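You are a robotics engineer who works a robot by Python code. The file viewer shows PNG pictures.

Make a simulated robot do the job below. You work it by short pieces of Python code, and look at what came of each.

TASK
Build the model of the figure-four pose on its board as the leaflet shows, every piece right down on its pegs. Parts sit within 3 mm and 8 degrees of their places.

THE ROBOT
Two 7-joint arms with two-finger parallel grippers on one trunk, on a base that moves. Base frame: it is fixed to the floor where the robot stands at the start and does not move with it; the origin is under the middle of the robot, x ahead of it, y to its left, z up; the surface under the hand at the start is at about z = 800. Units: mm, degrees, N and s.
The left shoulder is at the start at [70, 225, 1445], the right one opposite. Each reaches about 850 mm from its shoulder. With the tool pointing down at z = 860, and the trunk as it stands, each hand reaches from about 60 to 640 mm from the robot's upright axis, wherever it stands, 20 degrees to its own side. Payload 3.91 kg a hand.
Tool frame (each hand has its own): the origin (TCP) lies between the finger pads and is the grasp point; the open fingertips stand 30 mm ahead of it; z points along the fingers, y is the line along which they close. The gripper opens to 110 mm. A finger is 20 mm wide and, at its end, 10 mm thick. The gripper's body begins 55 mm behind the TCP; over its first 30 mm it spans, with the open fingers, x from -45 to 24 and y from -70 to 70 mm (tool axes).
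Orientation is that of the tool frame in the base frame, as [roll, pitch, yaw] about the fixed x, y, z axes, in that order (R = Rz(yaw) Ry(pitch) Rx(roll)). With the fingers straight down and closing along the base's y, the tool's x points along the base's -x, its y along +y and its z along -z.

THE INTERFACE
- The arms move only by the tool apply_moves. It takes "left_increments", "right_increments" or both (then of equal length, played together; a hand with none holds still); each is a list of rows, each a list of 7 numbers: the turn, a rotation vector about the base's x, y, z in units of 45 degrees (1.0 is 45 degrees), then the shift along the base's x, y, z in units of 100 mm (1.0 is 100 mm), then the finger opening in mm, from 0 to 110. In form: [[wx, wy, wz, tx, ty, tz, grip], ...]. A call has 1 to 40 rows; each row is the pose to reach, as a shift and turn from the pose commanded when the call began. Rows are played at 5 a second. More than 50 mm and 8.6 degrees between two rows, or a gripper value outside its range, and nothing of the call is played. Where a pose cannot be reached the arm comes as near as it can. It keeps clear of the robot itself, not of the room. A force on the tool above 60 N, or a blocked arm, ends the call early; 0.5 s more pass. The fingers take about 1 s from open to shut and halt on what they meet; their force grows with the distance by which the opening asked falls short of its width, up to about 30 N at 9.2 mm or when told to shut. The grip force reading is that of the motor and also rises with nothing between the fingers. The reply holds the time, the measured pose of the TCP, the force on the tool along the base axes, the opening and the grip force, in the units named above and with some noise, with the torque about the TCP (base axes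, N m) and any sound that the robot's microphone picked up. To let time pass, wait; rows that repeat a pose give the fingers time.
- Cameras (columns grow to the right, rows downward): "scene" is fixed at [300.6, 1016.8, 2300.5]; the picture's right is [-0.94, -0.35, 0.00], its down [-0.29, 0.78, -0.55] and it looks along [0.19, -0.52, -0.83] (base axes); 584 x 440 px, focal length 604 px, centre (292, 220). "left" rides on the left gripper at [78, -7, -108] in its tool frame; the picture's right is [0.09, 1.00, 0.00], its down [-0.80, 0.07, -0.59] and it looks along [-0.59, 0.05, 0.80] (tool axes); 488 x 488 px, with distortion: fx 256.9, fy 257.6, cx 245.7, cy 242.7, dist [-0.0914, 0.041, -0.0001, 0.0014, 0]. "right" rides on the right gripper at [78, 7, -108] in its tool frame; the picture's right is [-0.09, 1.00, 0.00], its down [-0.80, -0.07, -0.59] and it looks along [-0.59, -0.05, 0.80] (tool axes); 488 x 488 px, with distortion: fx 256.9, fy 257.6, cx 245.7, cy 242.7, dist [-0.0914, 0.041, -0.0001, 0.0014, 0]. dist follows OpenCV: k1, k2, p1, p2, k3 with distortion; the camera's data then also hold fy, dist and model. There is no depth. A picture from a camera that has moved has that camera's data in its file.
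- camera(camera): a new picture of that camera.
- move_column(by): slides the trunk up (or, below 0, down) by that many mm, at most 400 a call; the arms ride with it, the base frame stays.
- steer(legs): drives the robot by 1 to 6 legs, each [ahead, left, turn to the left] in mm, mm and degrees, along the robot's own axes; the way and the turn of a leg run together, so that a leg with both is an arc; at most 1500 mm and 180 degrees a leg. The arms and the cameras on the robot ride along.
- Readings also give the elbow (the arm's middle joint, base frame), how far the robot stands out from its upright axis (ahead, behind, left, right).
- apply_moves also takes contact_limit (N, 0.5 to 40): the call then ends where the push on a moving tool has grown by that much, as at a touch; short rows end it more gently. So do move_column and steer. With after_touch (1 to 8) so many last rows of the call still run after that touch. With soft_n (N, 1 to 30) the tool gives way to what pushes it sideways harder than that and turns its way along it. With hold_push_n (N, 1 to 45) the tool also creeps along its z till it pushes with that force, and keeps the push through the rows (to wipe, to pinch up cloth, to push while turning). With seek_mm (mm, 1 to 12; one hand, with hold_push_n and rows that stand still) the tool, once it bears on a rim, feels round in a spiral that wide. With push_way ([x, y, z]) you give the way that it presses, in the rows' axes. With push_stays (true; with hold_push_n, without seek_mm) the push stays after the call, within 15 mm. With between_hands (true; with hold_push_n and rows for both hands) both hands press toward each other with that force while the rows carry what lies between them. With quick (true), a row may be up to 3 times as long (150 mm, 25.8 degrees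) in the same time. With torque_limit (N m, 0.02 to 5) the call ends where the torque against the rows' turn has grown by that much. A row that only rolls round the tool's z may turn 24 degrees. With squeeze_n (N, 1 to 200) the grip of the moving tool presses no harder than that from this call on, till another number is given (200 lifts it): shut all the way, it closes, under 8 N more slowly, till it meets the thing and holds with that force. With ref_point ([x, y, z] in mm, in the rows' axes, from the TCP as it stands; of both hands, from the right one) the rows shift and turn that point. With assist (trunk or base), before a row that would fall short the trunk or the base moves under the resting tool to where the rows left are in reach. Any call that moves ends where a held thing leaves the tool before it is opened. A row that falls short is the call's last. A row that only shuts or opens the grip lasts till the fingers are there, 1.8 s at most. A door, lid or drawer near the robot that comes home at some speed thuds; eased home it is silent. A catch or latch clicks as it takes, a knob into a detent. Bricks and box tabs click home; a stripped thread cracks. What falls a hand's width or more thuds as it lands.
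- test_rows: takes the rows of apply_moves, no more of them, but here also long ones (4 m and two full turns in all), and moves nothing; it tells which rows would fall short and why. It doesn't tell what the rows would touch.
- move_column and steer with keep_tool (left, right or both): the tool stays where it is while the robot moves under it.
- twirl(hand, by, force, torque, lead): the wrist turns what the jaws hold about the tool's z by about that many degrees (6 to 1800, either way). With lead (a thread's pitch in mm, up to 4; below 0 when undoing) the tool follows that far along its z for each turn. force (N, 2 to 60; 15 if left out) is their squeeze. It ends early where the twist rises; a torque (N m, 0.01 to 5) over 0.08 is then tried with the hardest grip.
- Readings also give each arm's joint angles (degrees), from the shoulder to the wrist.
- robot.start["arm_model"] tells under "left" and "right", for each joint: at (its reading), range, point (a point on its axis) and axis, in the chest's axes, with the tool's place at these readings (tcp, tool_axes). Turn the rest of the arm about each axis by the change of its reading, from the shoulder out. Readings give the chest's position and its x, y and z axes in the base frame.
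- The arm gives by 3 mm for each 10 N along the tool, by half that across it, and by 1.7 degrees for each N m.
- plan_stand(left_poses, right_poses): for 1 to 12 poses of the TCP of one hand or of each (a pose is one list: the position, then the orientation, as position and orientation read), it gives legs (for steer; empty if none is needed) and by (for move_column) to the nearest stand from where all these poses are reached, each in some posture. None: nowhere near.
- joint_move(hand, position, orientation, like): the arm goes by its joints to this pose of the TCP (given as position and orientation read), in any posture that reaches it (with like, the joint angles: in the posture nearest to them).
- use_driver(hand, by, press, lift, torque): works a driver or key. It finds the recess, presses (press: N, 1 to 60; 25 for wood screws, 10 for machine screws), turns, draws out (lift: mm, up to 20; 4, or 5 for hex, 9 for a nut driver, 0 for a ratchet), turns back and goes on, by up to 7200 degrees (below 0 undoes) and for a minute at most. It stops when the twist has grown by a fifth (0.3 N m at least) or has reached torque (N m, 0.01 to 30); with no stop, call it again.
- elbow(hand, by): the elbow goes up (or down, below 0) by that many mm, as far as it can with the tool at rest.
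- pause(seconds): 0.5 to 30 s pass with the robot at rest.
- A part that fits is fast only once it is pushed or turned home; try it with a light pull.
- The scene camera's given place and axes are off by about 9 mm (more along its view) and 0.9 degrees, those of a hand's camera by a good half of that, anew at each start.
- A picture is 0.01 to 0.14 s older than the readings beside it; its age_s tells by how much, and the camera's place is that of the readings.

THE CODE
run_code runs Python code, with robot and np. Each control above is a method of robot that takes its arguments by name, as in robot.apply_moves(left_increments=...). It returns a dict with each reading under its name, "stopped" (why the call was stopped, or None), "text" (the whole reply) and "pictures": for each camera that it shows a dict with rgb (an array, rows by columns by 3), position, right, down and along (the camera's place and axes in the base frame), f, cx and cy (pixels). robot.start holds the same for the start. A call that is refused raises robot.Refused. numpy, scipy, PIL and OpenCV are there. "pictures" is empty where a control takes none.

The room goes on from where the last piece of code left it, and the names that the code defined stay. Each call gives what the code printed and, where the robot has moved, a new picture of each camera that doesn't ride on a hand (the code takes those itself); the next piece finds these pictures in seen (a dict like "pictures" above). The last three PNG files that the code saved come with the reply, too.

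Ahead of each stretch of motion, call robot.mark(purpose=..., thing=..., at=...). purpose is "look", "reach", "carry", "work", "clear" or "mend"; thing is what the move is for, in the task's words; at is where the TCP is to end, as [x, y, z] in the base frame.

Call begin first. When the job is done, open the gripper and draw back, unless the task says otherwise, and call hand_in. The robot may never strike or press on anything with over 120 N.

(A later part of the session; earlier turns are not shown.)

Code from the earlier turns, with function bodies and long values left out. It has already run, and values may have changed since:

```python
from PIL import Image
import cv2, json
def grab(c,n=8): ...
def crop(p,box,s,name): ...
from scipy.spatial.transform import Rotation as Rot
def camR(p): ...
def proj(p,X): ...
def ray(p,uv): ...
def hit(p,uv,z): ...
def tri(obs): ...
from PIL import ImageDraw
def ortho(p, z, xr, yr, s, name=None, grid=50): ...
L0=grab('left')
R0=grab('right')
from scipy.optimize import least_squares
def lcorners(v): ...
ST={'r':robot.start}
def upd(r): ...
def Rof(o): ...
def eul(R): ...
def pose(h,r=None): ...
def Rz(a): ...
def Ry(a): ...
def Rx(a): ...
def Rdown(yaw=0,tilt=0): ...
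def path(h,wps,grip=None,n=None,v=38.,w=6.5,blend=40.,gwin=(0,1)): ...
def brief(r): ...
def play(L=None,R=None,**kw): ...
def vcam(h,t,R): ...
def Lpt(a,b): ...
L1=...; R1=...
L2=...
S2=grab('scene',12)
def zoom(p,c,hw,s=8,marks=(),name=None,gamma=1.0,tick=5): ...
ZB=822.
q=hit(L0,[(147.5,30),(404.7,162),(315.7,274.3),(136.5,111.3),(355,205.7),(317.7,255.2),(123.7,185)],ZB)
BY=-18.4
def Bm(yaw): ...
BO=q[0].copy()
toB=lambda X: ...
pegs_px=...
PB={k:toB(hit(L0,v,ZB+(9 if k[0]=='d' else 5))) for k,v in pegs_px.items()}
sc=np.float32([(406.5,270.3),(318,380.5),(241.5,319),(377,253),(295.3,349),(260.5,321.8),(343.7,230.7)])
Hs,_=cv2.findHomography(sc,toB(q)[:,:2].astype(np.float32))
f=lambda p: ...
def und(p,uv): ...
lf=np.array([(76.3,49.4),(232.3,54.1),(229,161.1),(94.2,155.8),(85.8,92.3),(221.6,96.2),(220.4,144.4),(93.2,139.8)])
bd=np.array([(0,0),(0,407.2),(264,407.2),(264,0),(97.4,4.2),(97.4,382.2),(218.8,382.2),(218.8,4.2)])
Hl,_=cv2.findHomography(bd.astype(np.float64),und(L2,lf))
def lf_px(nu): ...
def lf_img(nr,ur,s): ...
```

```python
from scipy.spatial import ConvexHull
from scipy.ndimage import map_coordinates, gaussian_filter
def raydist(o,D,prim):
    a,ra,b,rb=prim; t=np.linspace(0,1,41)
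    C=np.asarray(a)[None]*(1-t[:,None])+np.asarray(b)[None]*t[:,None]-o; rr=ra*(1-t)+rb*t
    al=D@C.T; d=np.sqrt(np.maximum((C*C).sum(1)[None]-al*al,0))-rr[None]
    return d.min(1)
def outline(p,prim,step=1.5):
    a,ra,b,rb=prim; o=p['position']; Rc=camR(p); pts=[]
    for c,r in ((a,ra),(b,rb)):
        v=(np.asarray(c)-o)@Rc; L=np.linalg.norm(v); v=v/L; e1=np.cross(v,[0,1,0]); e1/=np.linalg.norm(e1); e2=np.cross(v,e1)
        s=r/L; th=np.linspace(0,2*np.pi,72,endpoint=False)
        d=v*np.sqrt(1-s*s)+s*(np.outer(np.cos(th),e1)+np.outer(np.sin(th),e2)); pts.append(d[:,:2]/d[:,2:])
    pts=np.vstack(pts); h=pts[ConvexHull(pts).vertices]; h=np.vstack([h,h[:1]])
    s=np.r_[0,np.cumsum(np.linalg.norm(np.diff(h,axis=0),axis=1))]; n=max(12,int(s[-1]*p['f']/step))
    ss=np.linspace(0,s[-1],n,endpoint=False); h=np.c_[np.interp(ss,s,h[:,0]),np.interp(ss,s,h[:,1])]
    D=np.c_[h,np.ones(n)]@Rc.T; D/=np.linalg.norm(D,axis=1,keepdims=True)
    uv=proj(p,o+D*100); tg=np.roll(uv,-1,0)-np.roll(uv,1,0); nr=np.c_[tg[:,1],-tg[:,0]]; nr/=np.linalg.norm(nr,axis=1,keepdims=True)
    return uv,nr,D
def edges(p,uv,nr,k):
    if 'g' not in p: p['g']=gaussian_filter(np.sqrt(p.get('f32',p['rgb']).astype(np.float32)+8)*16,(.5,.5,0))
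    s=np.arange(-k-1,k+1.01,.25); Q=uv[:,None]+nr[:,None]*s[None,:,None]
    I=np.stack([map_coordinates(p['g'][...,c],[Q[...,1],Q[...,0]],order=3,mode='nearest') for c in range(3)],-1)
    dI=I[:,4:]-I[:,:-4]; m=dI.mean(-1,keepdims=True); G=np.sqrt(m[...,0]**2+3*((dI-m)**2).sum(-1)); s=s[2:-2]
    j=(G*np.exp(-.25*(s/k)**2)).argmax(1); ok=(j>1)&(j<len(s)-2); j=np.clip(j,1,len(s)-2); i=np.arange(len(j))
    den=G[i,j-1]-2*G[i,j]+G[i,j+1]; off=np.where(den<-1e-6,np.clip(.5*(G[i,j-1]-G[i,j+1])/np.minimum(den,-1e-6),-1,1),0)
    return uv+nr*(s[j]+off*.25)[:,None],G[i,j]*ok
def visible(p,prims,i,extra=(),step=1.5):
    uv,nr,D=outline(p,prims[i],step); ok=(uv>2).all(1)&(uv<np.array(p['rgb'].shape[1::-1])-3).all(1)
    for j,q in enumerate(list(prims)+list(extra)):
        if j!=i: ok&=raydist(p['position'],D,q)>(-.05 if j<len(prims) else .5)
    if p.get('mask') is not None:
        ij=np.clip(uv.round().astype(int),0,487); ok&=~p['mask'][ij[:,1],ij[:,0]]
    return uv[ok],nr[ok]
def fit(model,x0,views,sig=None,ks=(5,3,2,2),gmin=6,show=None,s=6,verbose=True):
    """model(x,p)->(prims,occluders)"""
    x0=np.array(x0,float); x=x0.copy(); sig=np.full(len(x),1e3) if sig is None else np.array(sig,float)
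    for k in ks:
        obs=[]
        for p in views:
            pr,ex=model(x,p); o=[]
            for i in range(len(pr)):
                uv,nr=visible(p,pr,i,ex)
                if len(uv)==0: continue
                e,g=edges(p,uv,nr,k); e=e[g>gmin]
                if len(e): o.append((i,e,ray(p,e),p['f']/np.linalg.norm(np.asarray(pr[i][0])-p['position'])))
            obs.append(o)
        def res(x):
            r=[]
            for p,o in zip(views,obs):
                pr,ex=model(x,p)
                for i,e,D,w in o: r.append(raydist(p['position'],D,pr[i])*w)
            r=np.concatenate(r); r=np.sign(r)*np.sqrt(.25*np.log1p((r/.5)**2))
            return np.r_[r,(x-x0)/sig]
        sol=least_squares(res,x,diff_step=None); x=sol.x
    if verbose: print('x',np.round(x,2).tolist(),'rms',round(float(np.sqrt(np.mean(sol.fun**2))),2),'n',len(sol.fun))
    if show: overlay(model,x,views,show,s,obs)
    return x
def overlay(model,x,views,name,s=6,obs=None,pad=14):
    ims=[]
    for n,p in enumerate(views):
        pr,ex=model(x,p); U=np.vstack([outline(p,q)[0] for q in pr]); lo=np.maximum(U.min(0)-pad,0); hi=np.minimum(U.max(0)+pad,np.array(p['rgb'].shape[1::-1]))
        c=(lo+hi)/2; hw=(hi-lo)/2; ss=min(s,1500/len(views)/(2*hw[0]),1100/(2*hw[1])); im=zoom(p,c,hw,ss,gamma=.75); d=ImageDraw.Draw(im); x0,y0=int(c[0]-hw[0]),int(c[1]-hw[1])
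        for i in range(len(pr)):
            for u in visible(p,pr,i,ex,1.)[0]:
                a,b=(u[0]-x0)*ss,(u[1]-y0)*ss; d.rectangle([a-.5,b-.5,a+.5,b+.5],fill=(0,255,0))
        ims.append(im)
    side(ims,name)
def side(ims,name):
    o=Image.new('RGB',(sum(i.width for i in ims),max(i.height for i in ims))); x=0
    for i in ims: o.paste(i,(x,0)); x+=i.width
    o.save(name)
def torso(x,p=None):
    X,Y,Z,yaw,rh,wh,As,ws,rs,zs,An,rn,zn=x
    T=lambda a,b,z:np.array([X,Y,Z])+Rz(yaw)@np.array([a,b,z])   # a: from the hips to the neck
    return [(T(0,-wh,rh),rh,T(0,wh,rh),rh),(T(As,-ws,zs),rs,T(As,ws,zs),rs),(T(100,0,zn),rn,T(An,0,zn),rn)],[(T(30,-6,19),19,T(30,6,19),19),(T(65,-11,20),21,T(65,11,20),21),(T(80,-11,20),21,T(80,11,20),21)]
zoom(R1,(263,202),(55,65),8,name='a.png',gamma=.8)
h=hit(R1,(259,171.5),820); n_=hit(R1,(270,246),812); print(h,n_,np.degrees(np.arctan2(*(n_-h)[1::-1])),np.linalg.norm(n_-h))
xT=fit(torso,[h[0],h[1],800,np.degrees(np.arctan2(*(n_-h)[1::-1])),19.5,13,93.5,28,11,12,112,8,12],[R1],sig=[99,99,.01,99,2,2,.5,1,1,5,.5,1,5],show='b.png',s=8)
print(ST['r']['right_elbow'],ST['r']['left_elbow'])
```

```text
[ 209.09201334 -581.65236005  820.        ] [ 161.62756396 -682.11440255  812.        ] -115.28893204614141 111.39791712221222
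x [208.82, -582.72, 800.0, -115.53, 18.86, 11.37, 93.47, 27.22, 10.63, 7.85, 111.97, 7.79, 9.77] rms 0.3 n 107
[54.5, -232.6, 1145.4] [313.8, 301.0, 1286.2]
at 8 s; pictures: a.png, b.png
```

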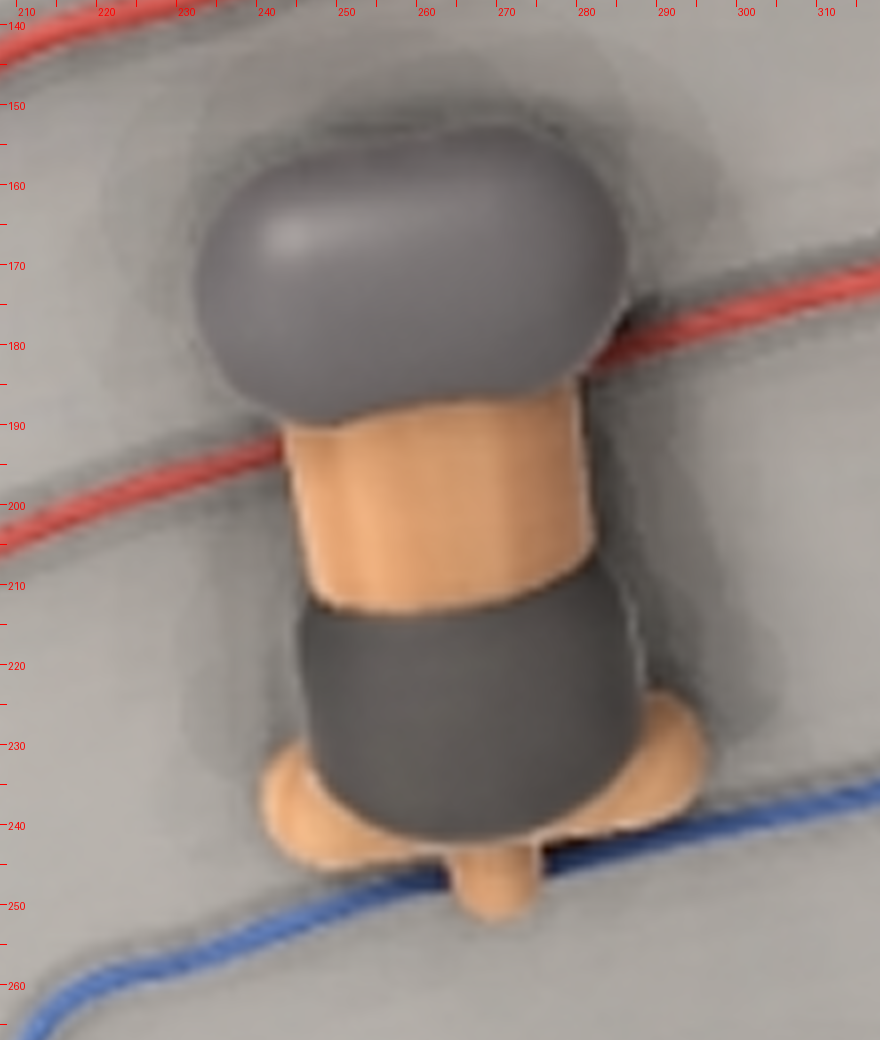

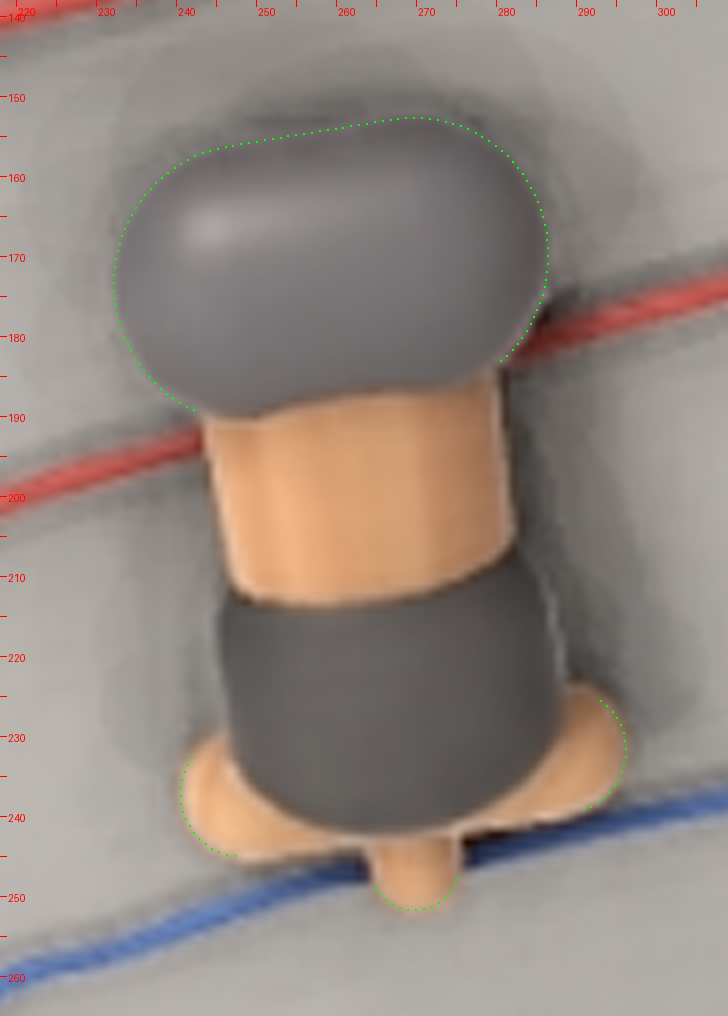

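```python
print(hit(R1,[(243,192),(281,182)],802))
yawT=xT[3]; gT=np.array([xT[0],xT[1],0])+Rz(yawT)@np.array([33,0,0])
tr=gT+[0,0,880]
Rr=path('right',[(tr,Rdown(yawT))],grip=80,n=10)
Lr=path('left',[((600,190,990),Rdown(-12,22)),((470,300,1000),Rdown(0,0))],n=13)
t=robot.test_rows(left_increments=Lr,right_increments=Rr+[Rr[-1]]*3)['text']; print(t)
if 'every row' in t:
    robot.mark(purpose='reach',thing='torso',at=[float(x) for x in tr])
    r=play(Lr,Rr)
    R2=grab('right'); L3=grab('left')
    for h,p in (('left',L3),('right',R2)):
        t,R=pose(h); print(h,R.T@(p['position']-t))
    zoom(R2,(244,160),(244,160),3,name='a.png',tick=10); zoom(L3,(244,160),(244,160),3,name='b.png',tick=10)
```

```text
[[ 175.14330108 -598.58388042  802.        ]
 [ 220.4835664  -614.12204682  802.        ]]
every row is in reach
left [470.8, 299.1, 999.9] [-180.0, -0.1, 179.8] F [0.9, 0.2, 0.6] T [0.0, 0.03, -0.01] w 110.0 0.0 q [69.1, 52.8, -95.5, 86.3, -66.9, -11.0, 121.6]
right [196.2, -613.2, 880.1] [180.0, 0.0, 64.4] F [0.2, 0.1, 0.1] T [-0.01, -0.04, 0.04] w 80.4 0.1 q [5.8, 6.1, 72.3, 72.0, 19.0, -78.9, 24.5]
t 10.7 base [-0.4, 0.4, 0.2] chest [4.0, -0.8, 1449.7] stopped: None
  | left joints allow a turn about the tool's z of: [310.0, -50.0]
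  | right joints allow a turn about the tool's z of: [260.0, -360.0]
left [  78.56800174   -6.4736293  -108.86303885]
right [  77.64238869    5.6017389  -107.9       ]
at 11 s; pictures: scene, a.png, b.png
```

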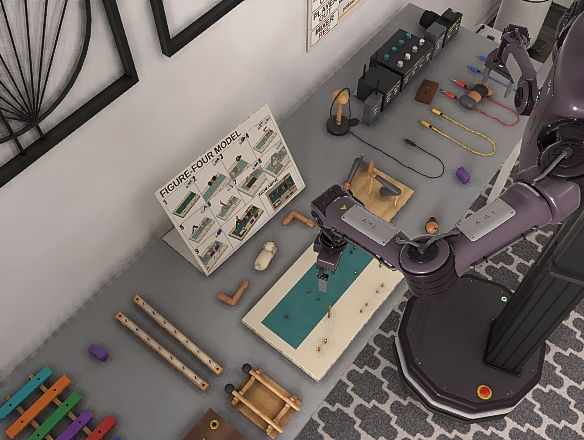

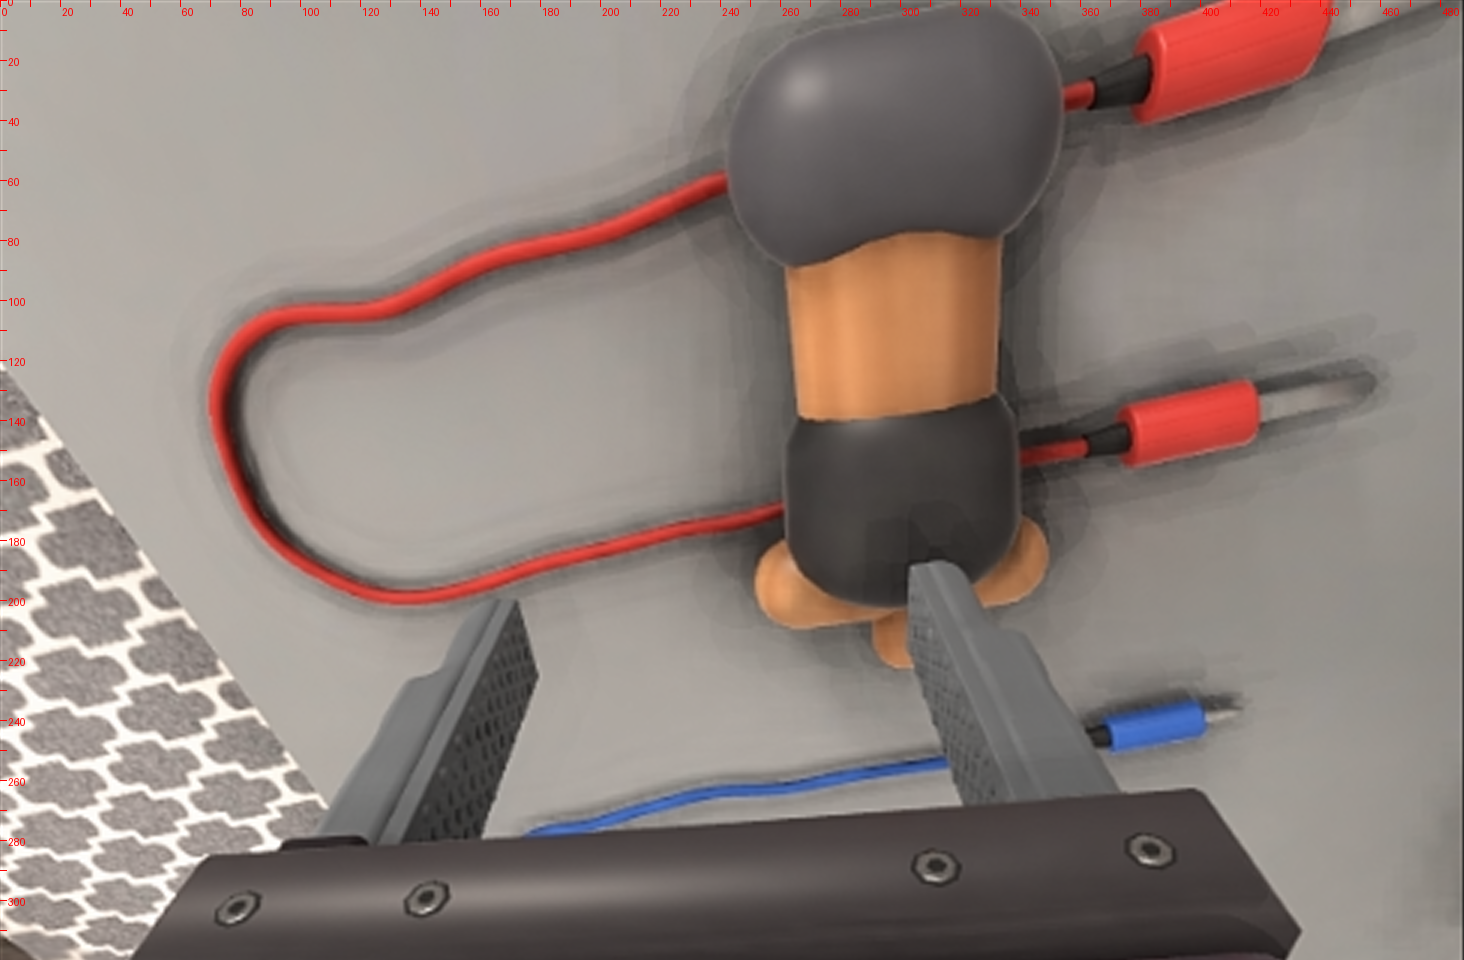

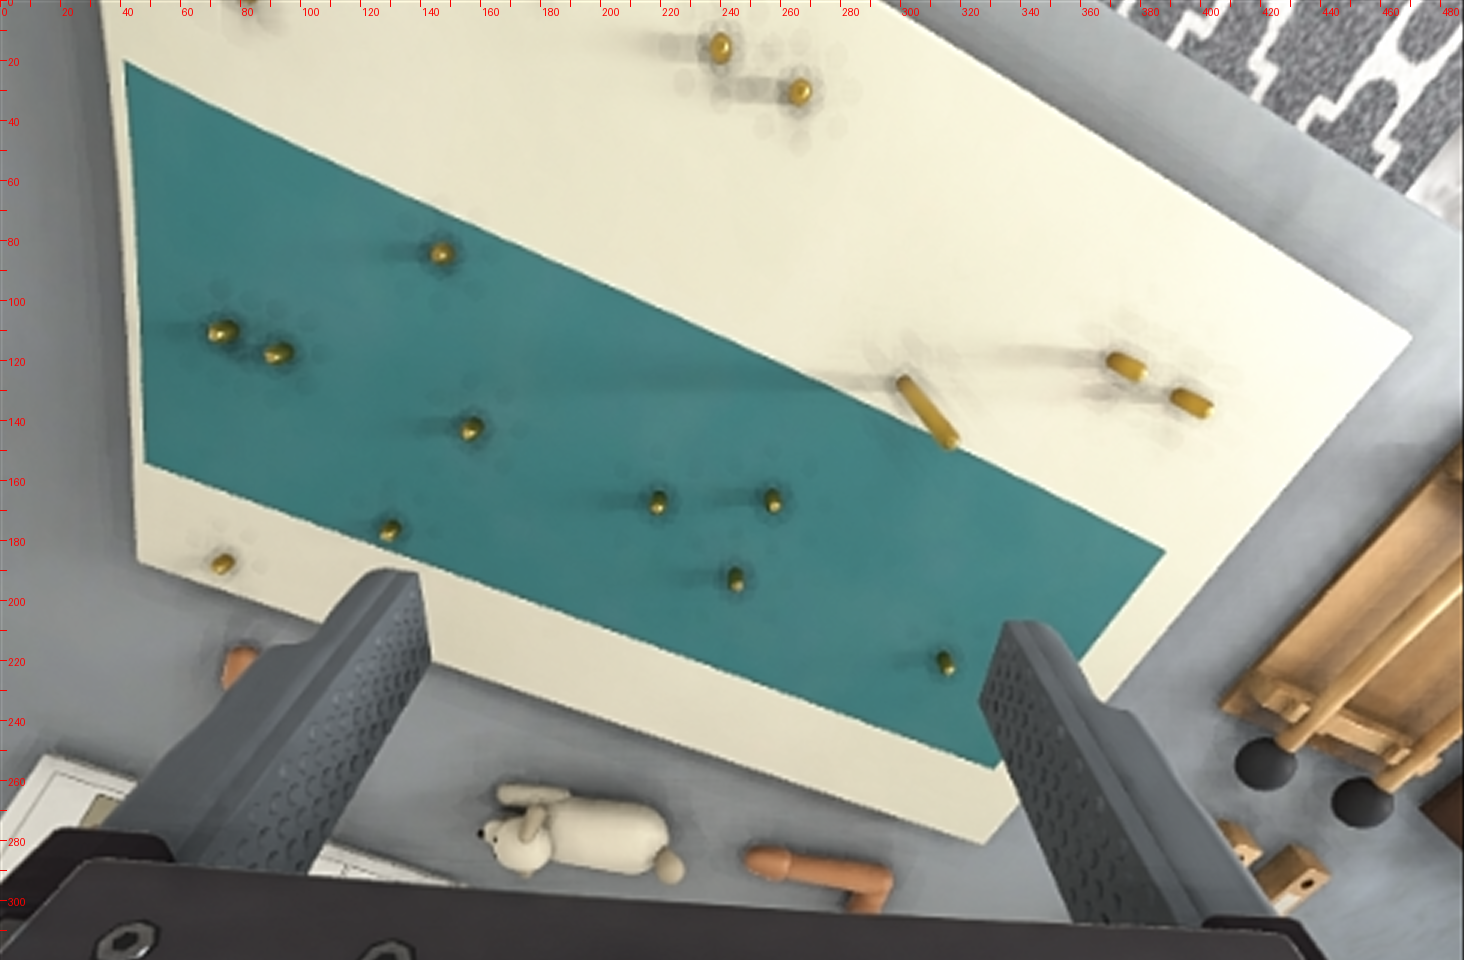

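```python
S3=grab('scene',12)
side([zoom(S,(475,100),(55,55),7,gamma=.8) for S in (S2,S3)],'a.png')
side([ortho(p,802,(80,380),(-760,-480),2.6) for p in (R1,R2)],'b.png')
d=np.abs(S3['f32']-S2['f32']).sum(-1); Image.fromarray(np.clip(d*3,0,255).astype(np.uint8)).resize((1168,880)).save('c.png')
h=hit(R2,(298,46),819); n_=hit(R2,(300,212),810); print(h,n_,np.degrees(np.arctan2(*(n_-h)[1::-1])),np.linalg.norm(n_-h))
```

```text
[ 261.92719993 -554.84216589  819.        ] [ 220.1328285  -655.18362768  810.        ] -112.61277522342762 109.06960363253704
at 11 s; pictures: a.png, b.png, c.png
```

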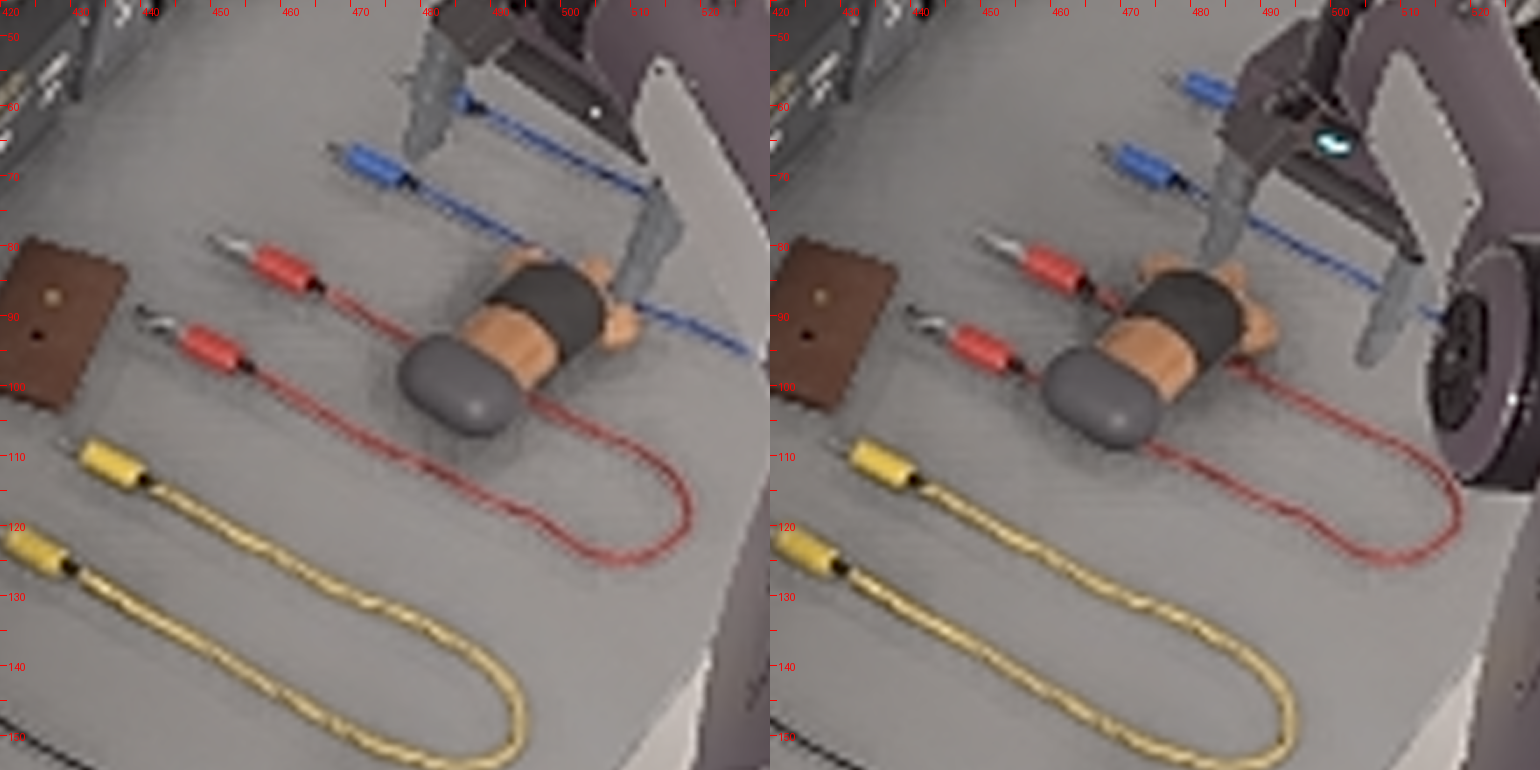

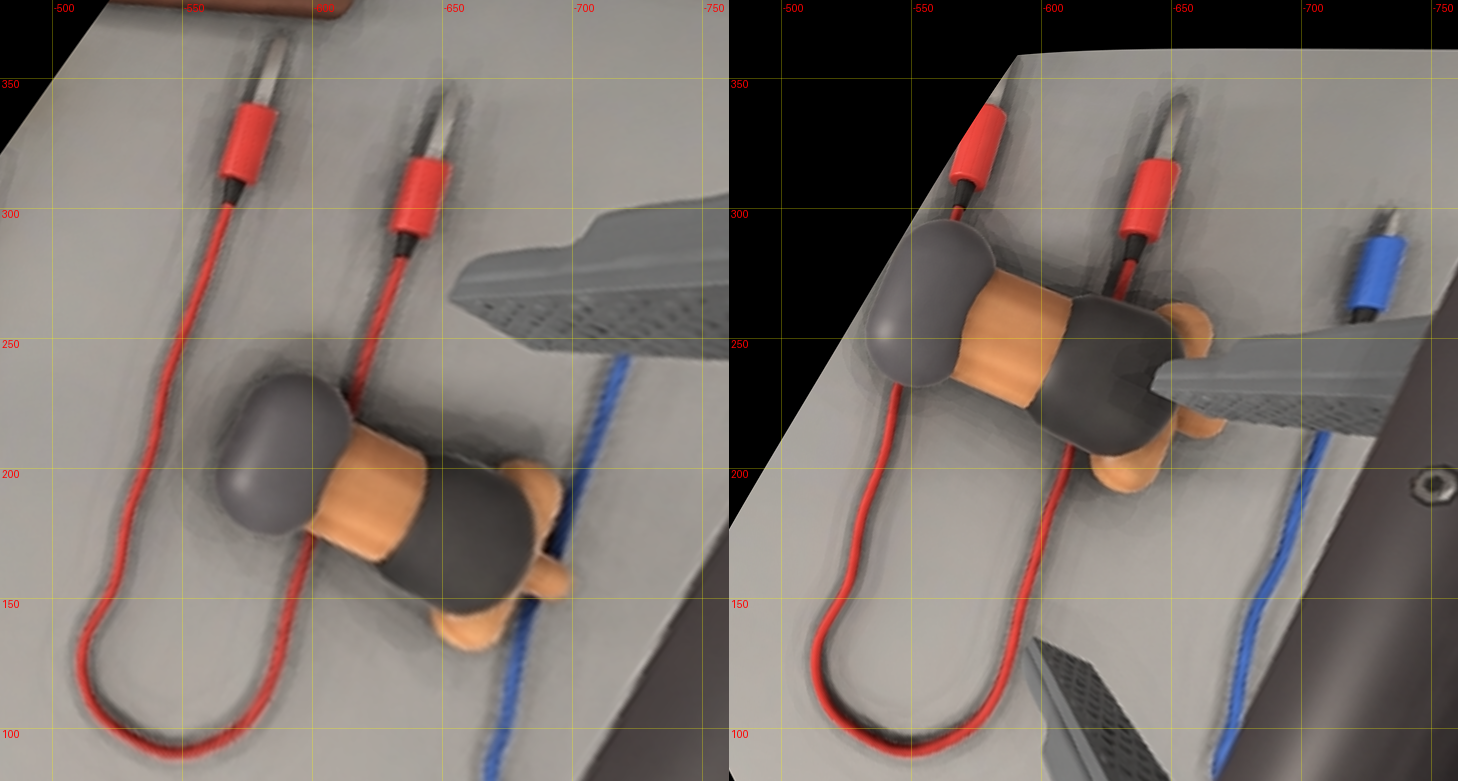

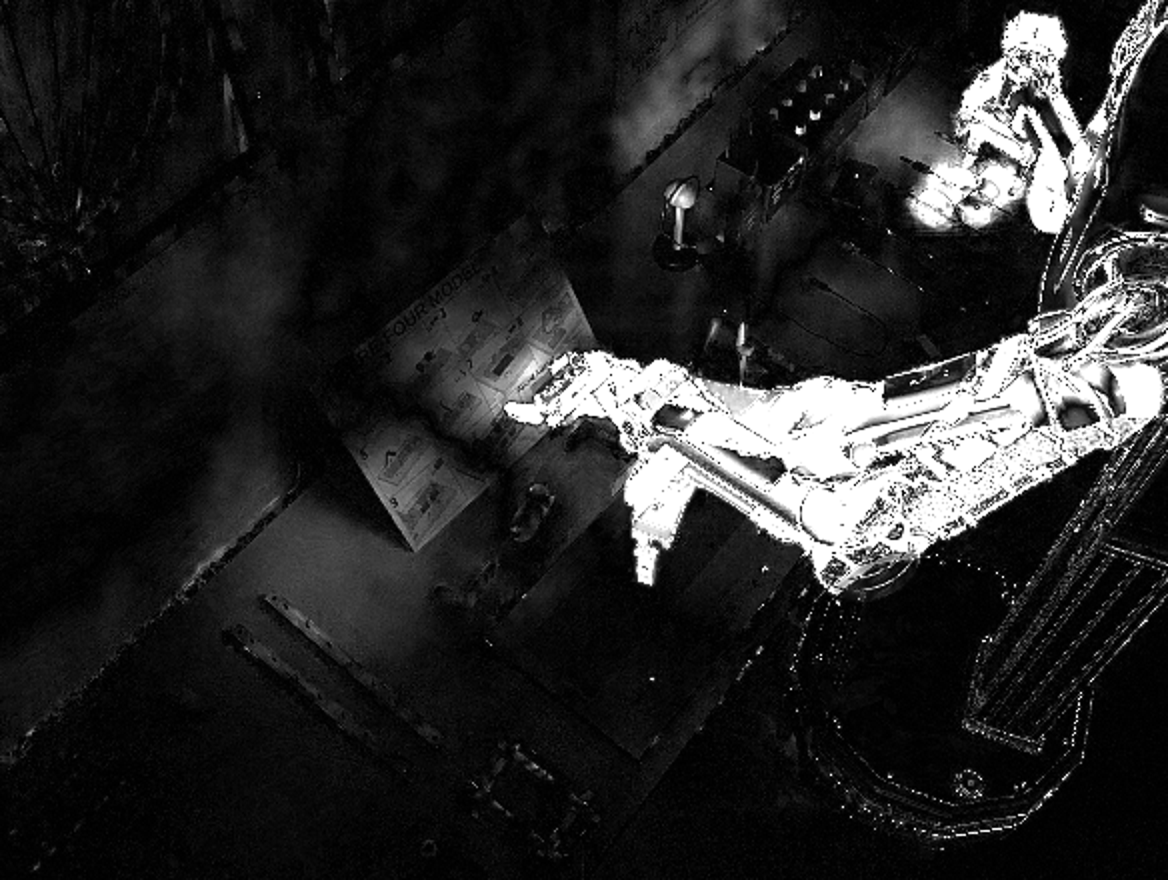

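```python
xT2=fit(torso,[h[0],h[1],800,-112.6,*xT[4:]],[R2],sig=[99,99,.01,99,2,2,.5,1,1,5,.5,1,5],ks=(8,5,3,2),show='b.png',s=5)
yawT=xT2[3]; gT=np.array([xT2[0],xT2[1],0])+Rz(yawT)@np.array([33,0,0])
tr=gT+[0,0,880]; p0=pose('right')[0]
Rr=path('right',[((p0+tr)/2+[0,0,16],Rdown(yawT)),(tr,None)],grip=80,n=6,blend=15)
robot.mark(purpose='reach',thing='torso',at=[float(x) for x in tr])
r=play(None,Rr)
R3=grab('right'); t,R=pose('right'); print(R.T@(R3['position']-t))
zoom(R3,(244,160),(244,160),3,name='a.png',tick=10)
```

```text
x [260.55, -556.46, 800.0, -111.59, 18.47, 11.31, 93.26, 26.98, 11.11, -1.79, 111.87, 7.21, 4.53] rms 0.37 n 196
left [470.9, 299.1, 999.7] [-180.0, -0.2, 179.7] F [0.7, 0.0, -0.2] T [-0.01, 0.03, 0.02] w 110.0 0.2 q [69.1, 52.8, -95.5, 86.3, -66.9, -11.1, 121.6]
right [247.9, -586.8, 879.7] [179.8, -0.1, 68.3] F [0.9, 0.7, 0.7] T [-0.01, 0.02, 0.0] w 80.4 0.0 q [6.7, 4.2, 64.6, 73.2, 21.0, -78.9, 26.4]
t 12.1 base [-0.4, 0.4, 0.2] chest [4.4, -0.6, 1449.7] stopped: None
  | right joints allow a turn about the tool's z of: [260.0, -350.0]
[  77.65176619    6.25472068 -108.74346728]
at 12 s; pictures: scene, b.png, a.png
```

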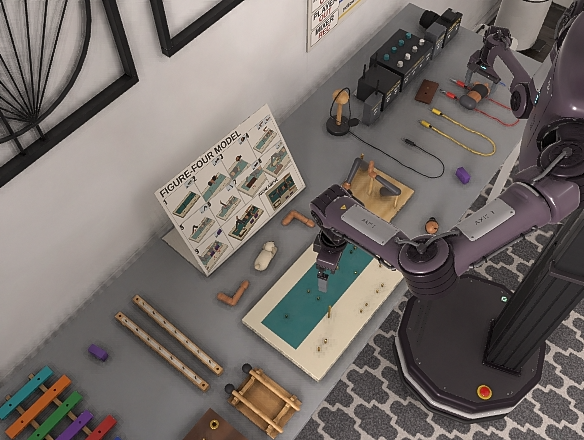

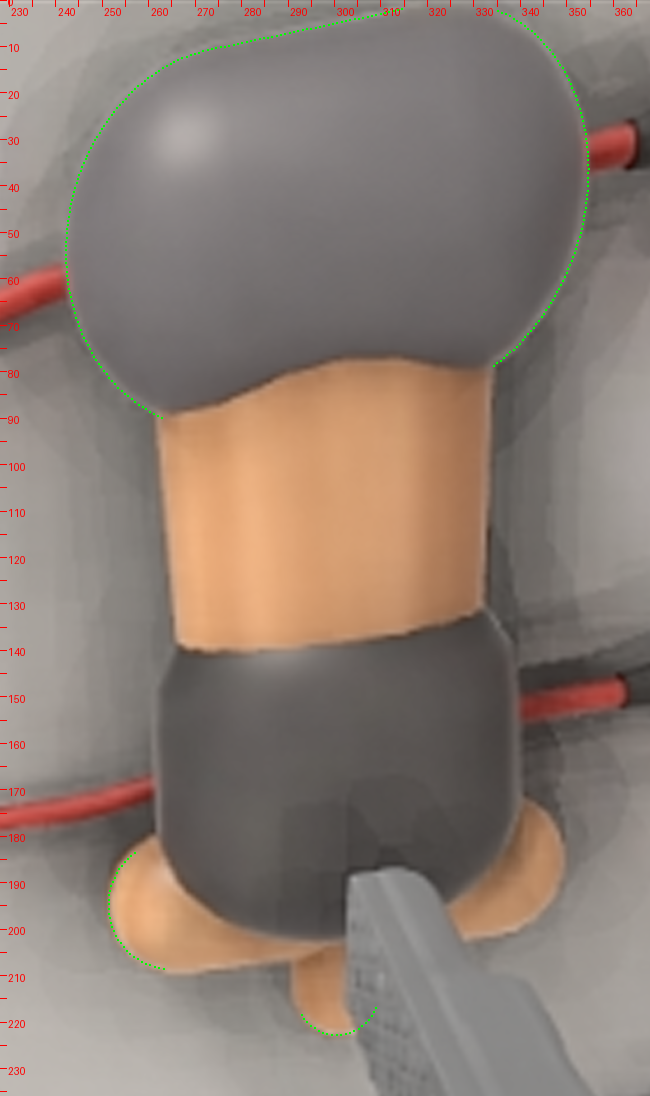

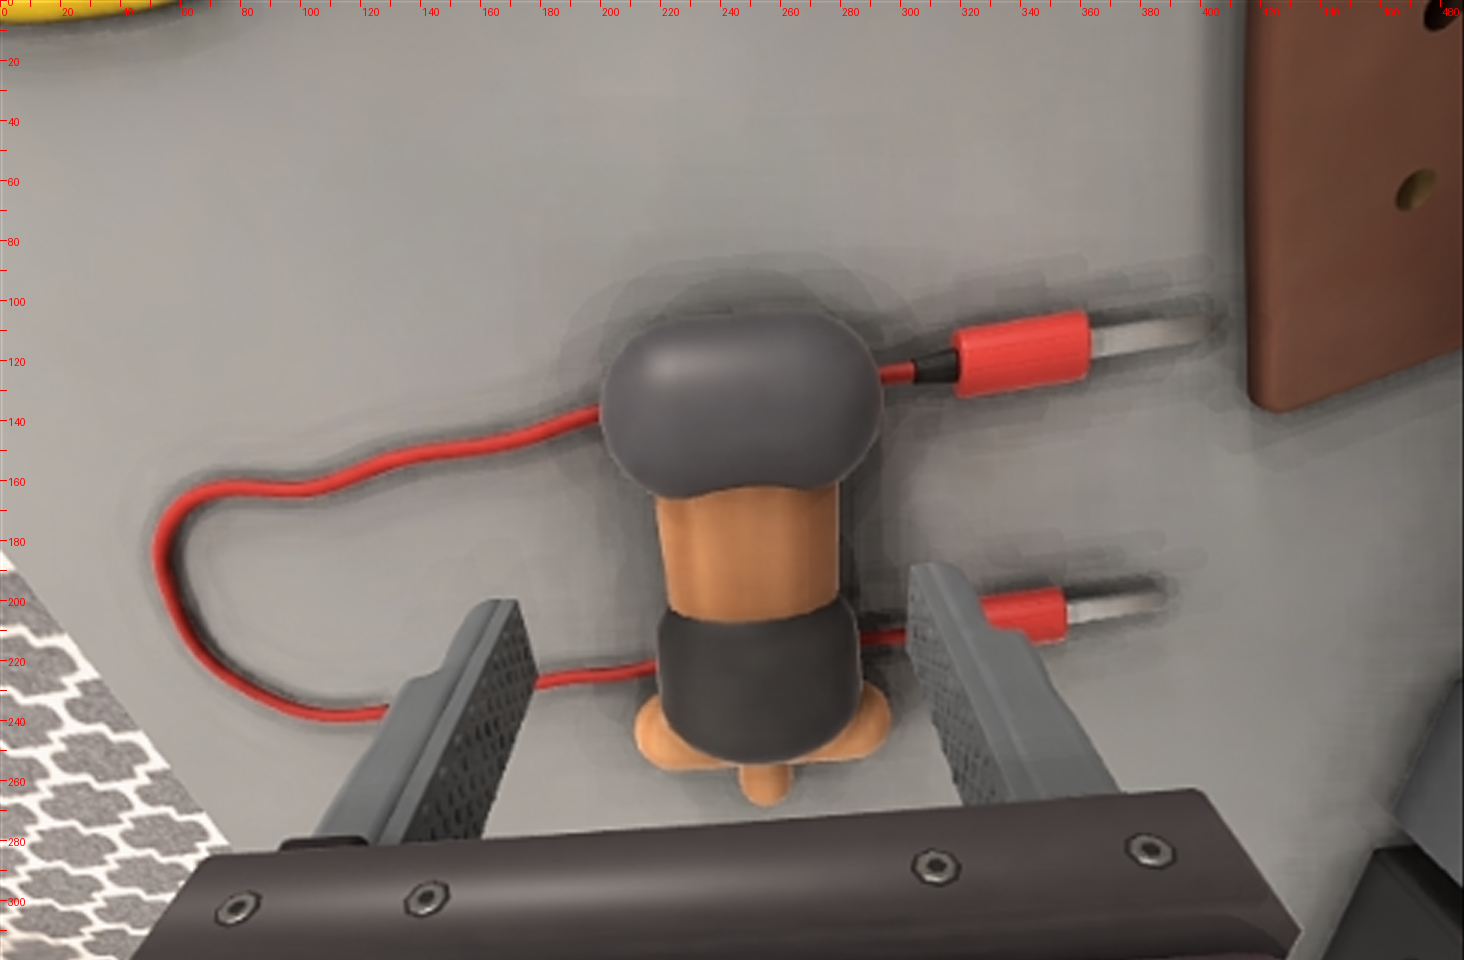

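```python
def fmask(h,w,grow=2):
    p=vcamN(h); m=np.zeros((488,488),np.uint8)
    for s in (-1,1):
        P=np.array([[x,s*(w/2+y),z] for x in (-11,11) for y,z in ((-.5,31),(10,31),(-.5,-40),(20,-40),(18,0))])
        cv2.fillConvexPoly(m,cv2.convexHull(proj(p,P).round().astype(np.int32)),1)
    if h=='right': cv2.fillPoly(m,[np.int32([(68,284),(400,262),(435,310),(487,330),(487,487),(0,487),(0,350)])],1)
    else: cv2.fillPoly(m,[np.int32([(0,290),(20,274),(60,274),(60,285),(400,304),(435,304),(487,380),(487,487),(0,487)])],1)
    return cv2.dilate(m,np.ones((2*grow+1,2*grow+1),np.uint8))>0
CN={'left':(np.array([78.,-7,-108.5]),None),'right':(np.array([78.,7,-108.5]),None)}
for h,sg in (('left',1),('right',-1)):
    M=np.array([[.0880*sg,.996,0],[-.801,.0708*sg,-.5938],[-.5916,.0525*sg,.8046]]).T; U,_,V=np.linalg.svd(M); CN[h]=(CN[h][0],U@V)
def vcamN(h):
    p={k:v for k,v in (L0 if h=='left' else R0).items() if k not in('g','mask')}; Rc=CN[h][1]
    p.update(position=CN[h][0],right=Rc[:,0],down=Rc[:,1],along=Rc[:,2]); return p
ims=[]
for h,p,w in (('right',R3,80.4),('right',R1,110),('left',L3,110)):
    row=[]
    for s in (-1,1):
        P=np.array([[10,s*w/2,0],[10,s*w/2,30],[-10,s*w/2,30],[-10,s*w/2,0]]); uv=proj(vcamN(h),P)
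        row.append(zoom(p,uv[1:3].mean(0),(22,26),10,marks=[uv],gamma=.7))
    ims.append(row)
side(ims[0]+ims[1][:1],'a.png'); side(ims[1][1:]+ims[2],'c.png')
R2['mask']=fmask('right',80.4); R3['mask']=R2['mask']
xT2=fit(torso,[260.5,-556.5,800,-111.6,*xT[4:]],[R2,R3],sig=[99,99,9,99,2,2,5,2,2,5,5,2,5],ks=(5,3,2),show='b.png',s=5)
```

```text
x [262.83, -557.31, 785.35, -112.56, 19.72, 12.34, 92.58, 26.36, 12.26, 14.82, 111.81, 8.19, 17.72] rms 0.39 n 393
at 12 s; pictures: a.png, c.png, b.png
```

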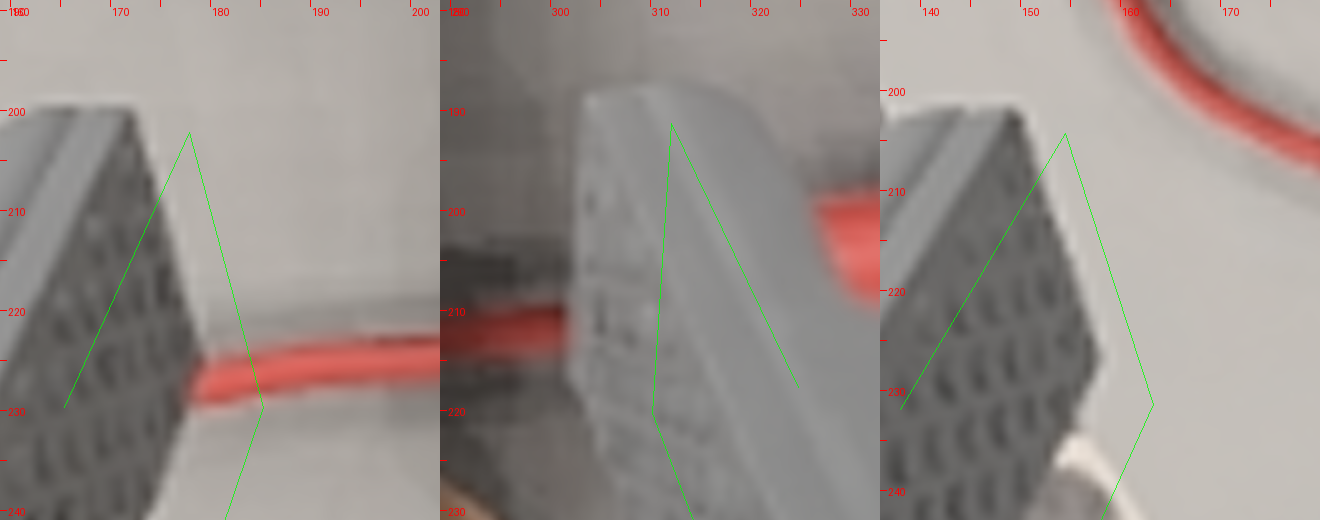

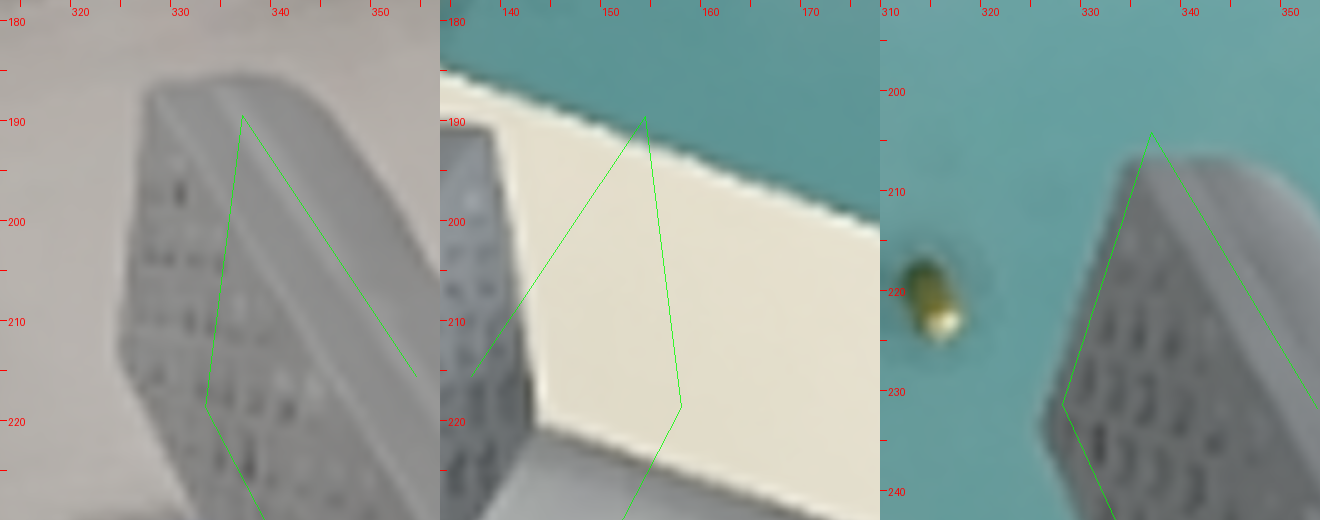

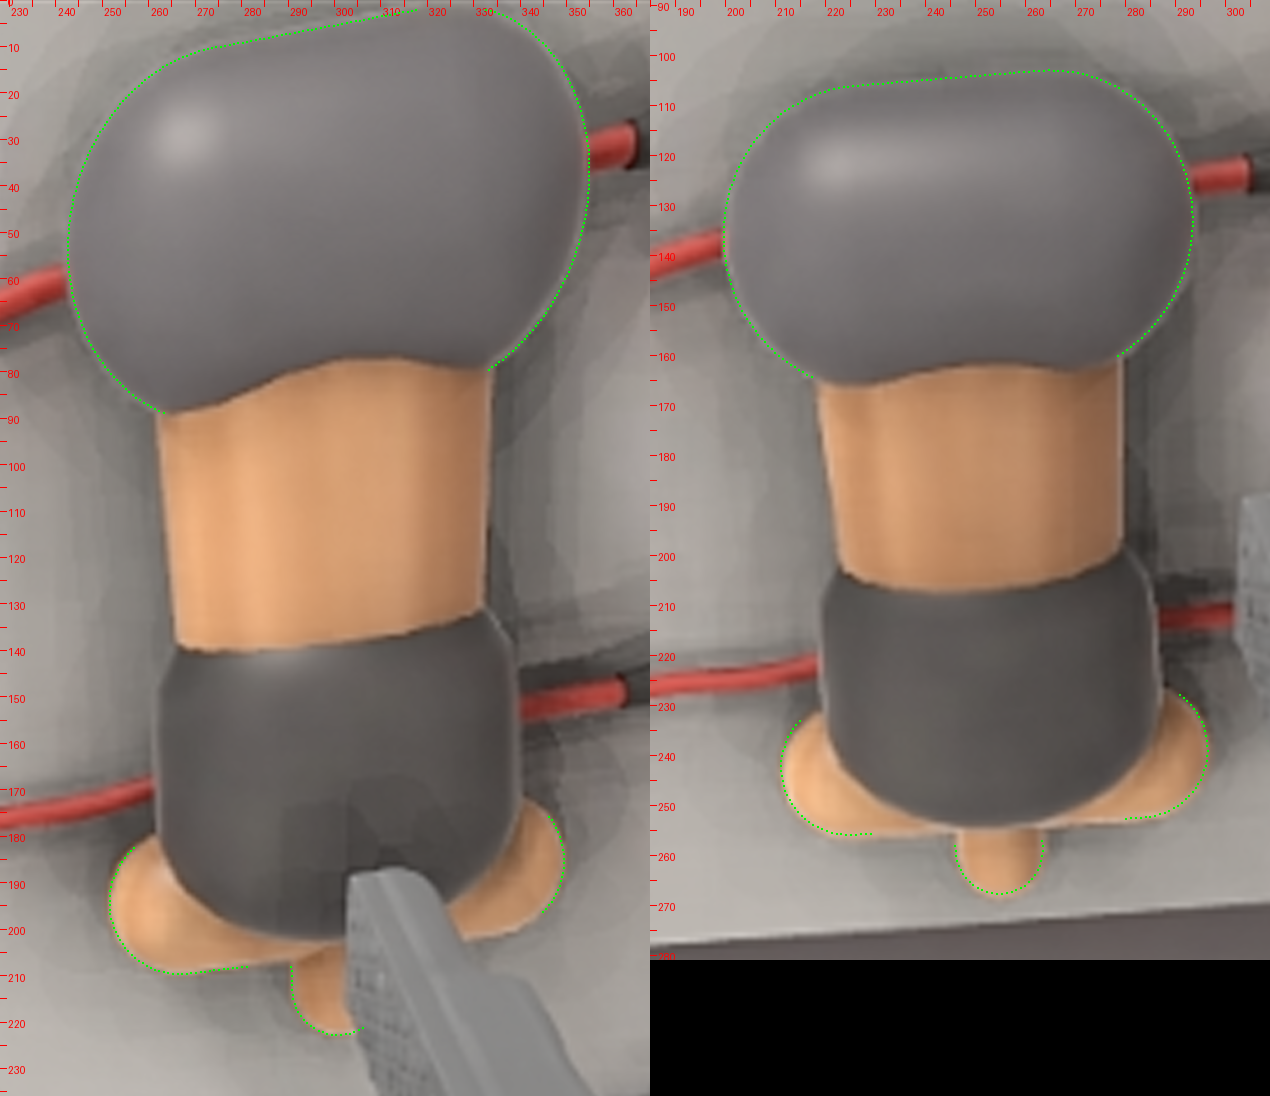

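```python
def orth(p,z,xr,yr,s):
    xs=np.arange(xr[1],xr[0],-1/s); ys=np.arange(yr[1],yr[0],-1/s)
    X=np.stack(np.broadcast_arrays(xs[:,None],ys[None,:],np.float64(z)),-1); uv=proj(p,X).astype(np.float32)
    return cv2.remap(p['f32'],uv[...,0],uv[...,1],cv2.INTER_CUBIC)
def red(a): return np.clip((a[...,0]-a[...,1]-20)/(a[...,0]+20),0,1).astype(np.float32)
for z in (780,790,800,810):
    I=[red(orth(p,z,(70,170),(-610,-490),3)) for p in (R1,R2,R3)]
    out=[]
    for i,j in ((0,1),(0,2),(1,2)):
        W=np.eye(2,3,dtype=np.float32); cc,W=cv2.findTransformECC(I[i],I[j],W,cv2.MOTION_TRANSLATION,(3,100,1e-5),None,15)
        out.append((round(cc,3),(-W[::-1,2]/3).round(1).tolist()))
    print(z,out)
print(R1['position'],R2['position'],R3['position'])
print(*tri([(L0,(136.5,111.3)),(L3,(41.3,20))]),*tri([(L0,(355,205.7)),(L3,(388.5,183.7))]),*tri([(L0,(317.7,255.2)),(L3,(331.5,256.3))]),*tri([(L0,(123.7,185)),(L3,(48.3,154))]),sep='\n')
```

```text
780 [(0.954, [-3.799999952316284, 3.0999999046325684]), (0.847, [-6.800000190734863, 0.8999999761581421]), (0.868, [-3.0999999046325684, -2.5])]
790 [(0.992, [-1.7000000476837158, 1.0]), (0.87, [-2.4000000953674316, 0.10000000149011612]), (0.868, [-0.699999988079071, -1.0])]
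800 [(0.988, [0.4000000059604645, -1.100000023841858]), (0.871, [2.0, -0.699999988079071]), (0.875, [1.600000023841858, 0.5])]
810 [(0.938, [2.5, -3.0999999046325684]), (0.85, [6.400000095367432, -1.600000023841858]), (0.887, [4.0, 2.0])]
[ 257.7 -487.2 1093.8] [ 234.8 -545.6  988. ] [ 282.  -517.   988.6]
[378.11944939 118.91609902 830.73191136]
[array([-0.3,  0.4]), array([ 0.5, -0.8])]
[497.49034934 473.12344085 826.0281446 ]
[array([0.2, 0.4]), array([-0.4, -0.5])]
[612.49123198 435.74700961 825.24199994]
[array([-0.1,  0.6]), array([ 0.1, -0.8])]
[491.63922244  81.63907262 831.19322924]
[array([-0.2,  0.5]), array([ 0.3, -0.8])]
at 12 s; pictures: none, as the robot has not moved
```

```python
FOBS={'right':[(80.4,-1,(172.2,199.5),(179.3,225.5)),(80.4,1,(303.2,188),(301.7,216)),(110,-1,(149.7,201.5),(158,226.7)),(110,1,(327.6,186.5),(324.6,213.5))],
      'left':[(110,-1,(139.3,190.7),(143.7,220.5)),(110,1,(334.3,206.5),(325.8,234))]}
HE={'left':np.zeros(6),'right':np.zeros(6)}   # correction in the camera's own axes: shift (mm), turn (deg)
def corr(p,e):
    q=dict(p); R=camR(p); Rn=R@Rot.from_rotvec(e[3:],degrees=True).as_matrix()
    q.update(position=p['position']+R@e[:3],right=Rn[:,0],down=Rn[:,1],along=Rn[:,2]); return q
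def fres(h,e,hw=9.3):
    p=corr(vcamN(h),e); r=[]
    for w,s,a,b in FOBS[h]:
        uv=proj(p,np.array([[hw,s*w/2,30],[-hw,s*w/2,30]])); r+= [*(uv[0]-a),*(uv[1]-b)]
    return np.array(r)
for h in HE:
    s=least_squares(lambda e:np.r_[fres(h,e)/.5,e[:3]/[4,4,7],e[3:]/.35],np.zeros(6)); HE[h]=s.x
    print(h,s.x.round(2),fres(h,s.x).round(1),corr(vcamN(h),s.x)['position'])
C=lambda p,h:corr(p,HE[h])
for z in (795,800):
    I=[red(orth(C(p,'right'),z,(70,170),(-610,-490),3)) for p in (R1,R2,R3)]; out=[]
    for i,j in ((0,1),(0,2),(1,2)):
        W=np.eye(2,3,dtype=np.float32); cc,W=cv2.findTransformECC(I[i],I[j],W,cv2.MOTION_TRANSLATION,(3,100,1e-5),None,15)
        out.append((-W[::-1,2].astype(float)/3).round(1).tolist())
    print(z,out)
xT2=fit(torso,xT2+np.r_[4,-1,3,np.zeros(10)],[C(R2,'right'),C(R3,'right')],sig=[99,99,9,99,2,2,5,2,2,5,5,2,5],ks=(7,5,3,2),show='b.png',s=5)
```

```text
left [ 4.69 -1.91 10.33  0.16  0.14 -0.05] [-0.1  0.5  0.1 -0.5  0.1  0.3 -0.1 -0.4] [ 73.8317858   -1.92344093 -99.05049636]
right [ 4.36  3.08 -3.19  0.07  0.07  0.13] [ 0.1  0.1  0.  -0.6 -0.2  0.6  0.2 -0.7 -0.2  0.3 -0.1 -0.  -0.1  0.2
  0.3  0.1] [  77.03618933   11.28737248 -112.89979101]
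795 [[-1.5, 1.1], [-1.8, 0.7], [-0.3, -0.6]]
800 [[-0.5, 0.1], [0.4, 0.2], [0.9, 0.2]]
x [266.97, -560.24, 787.05, -112.74, 20.04, 12.58, 92.48, 26.24, 12.41, 17.15, 111.86, 8.17, 20.07] rms 0.33 n 421
at 12 s; pictures: b.png
```

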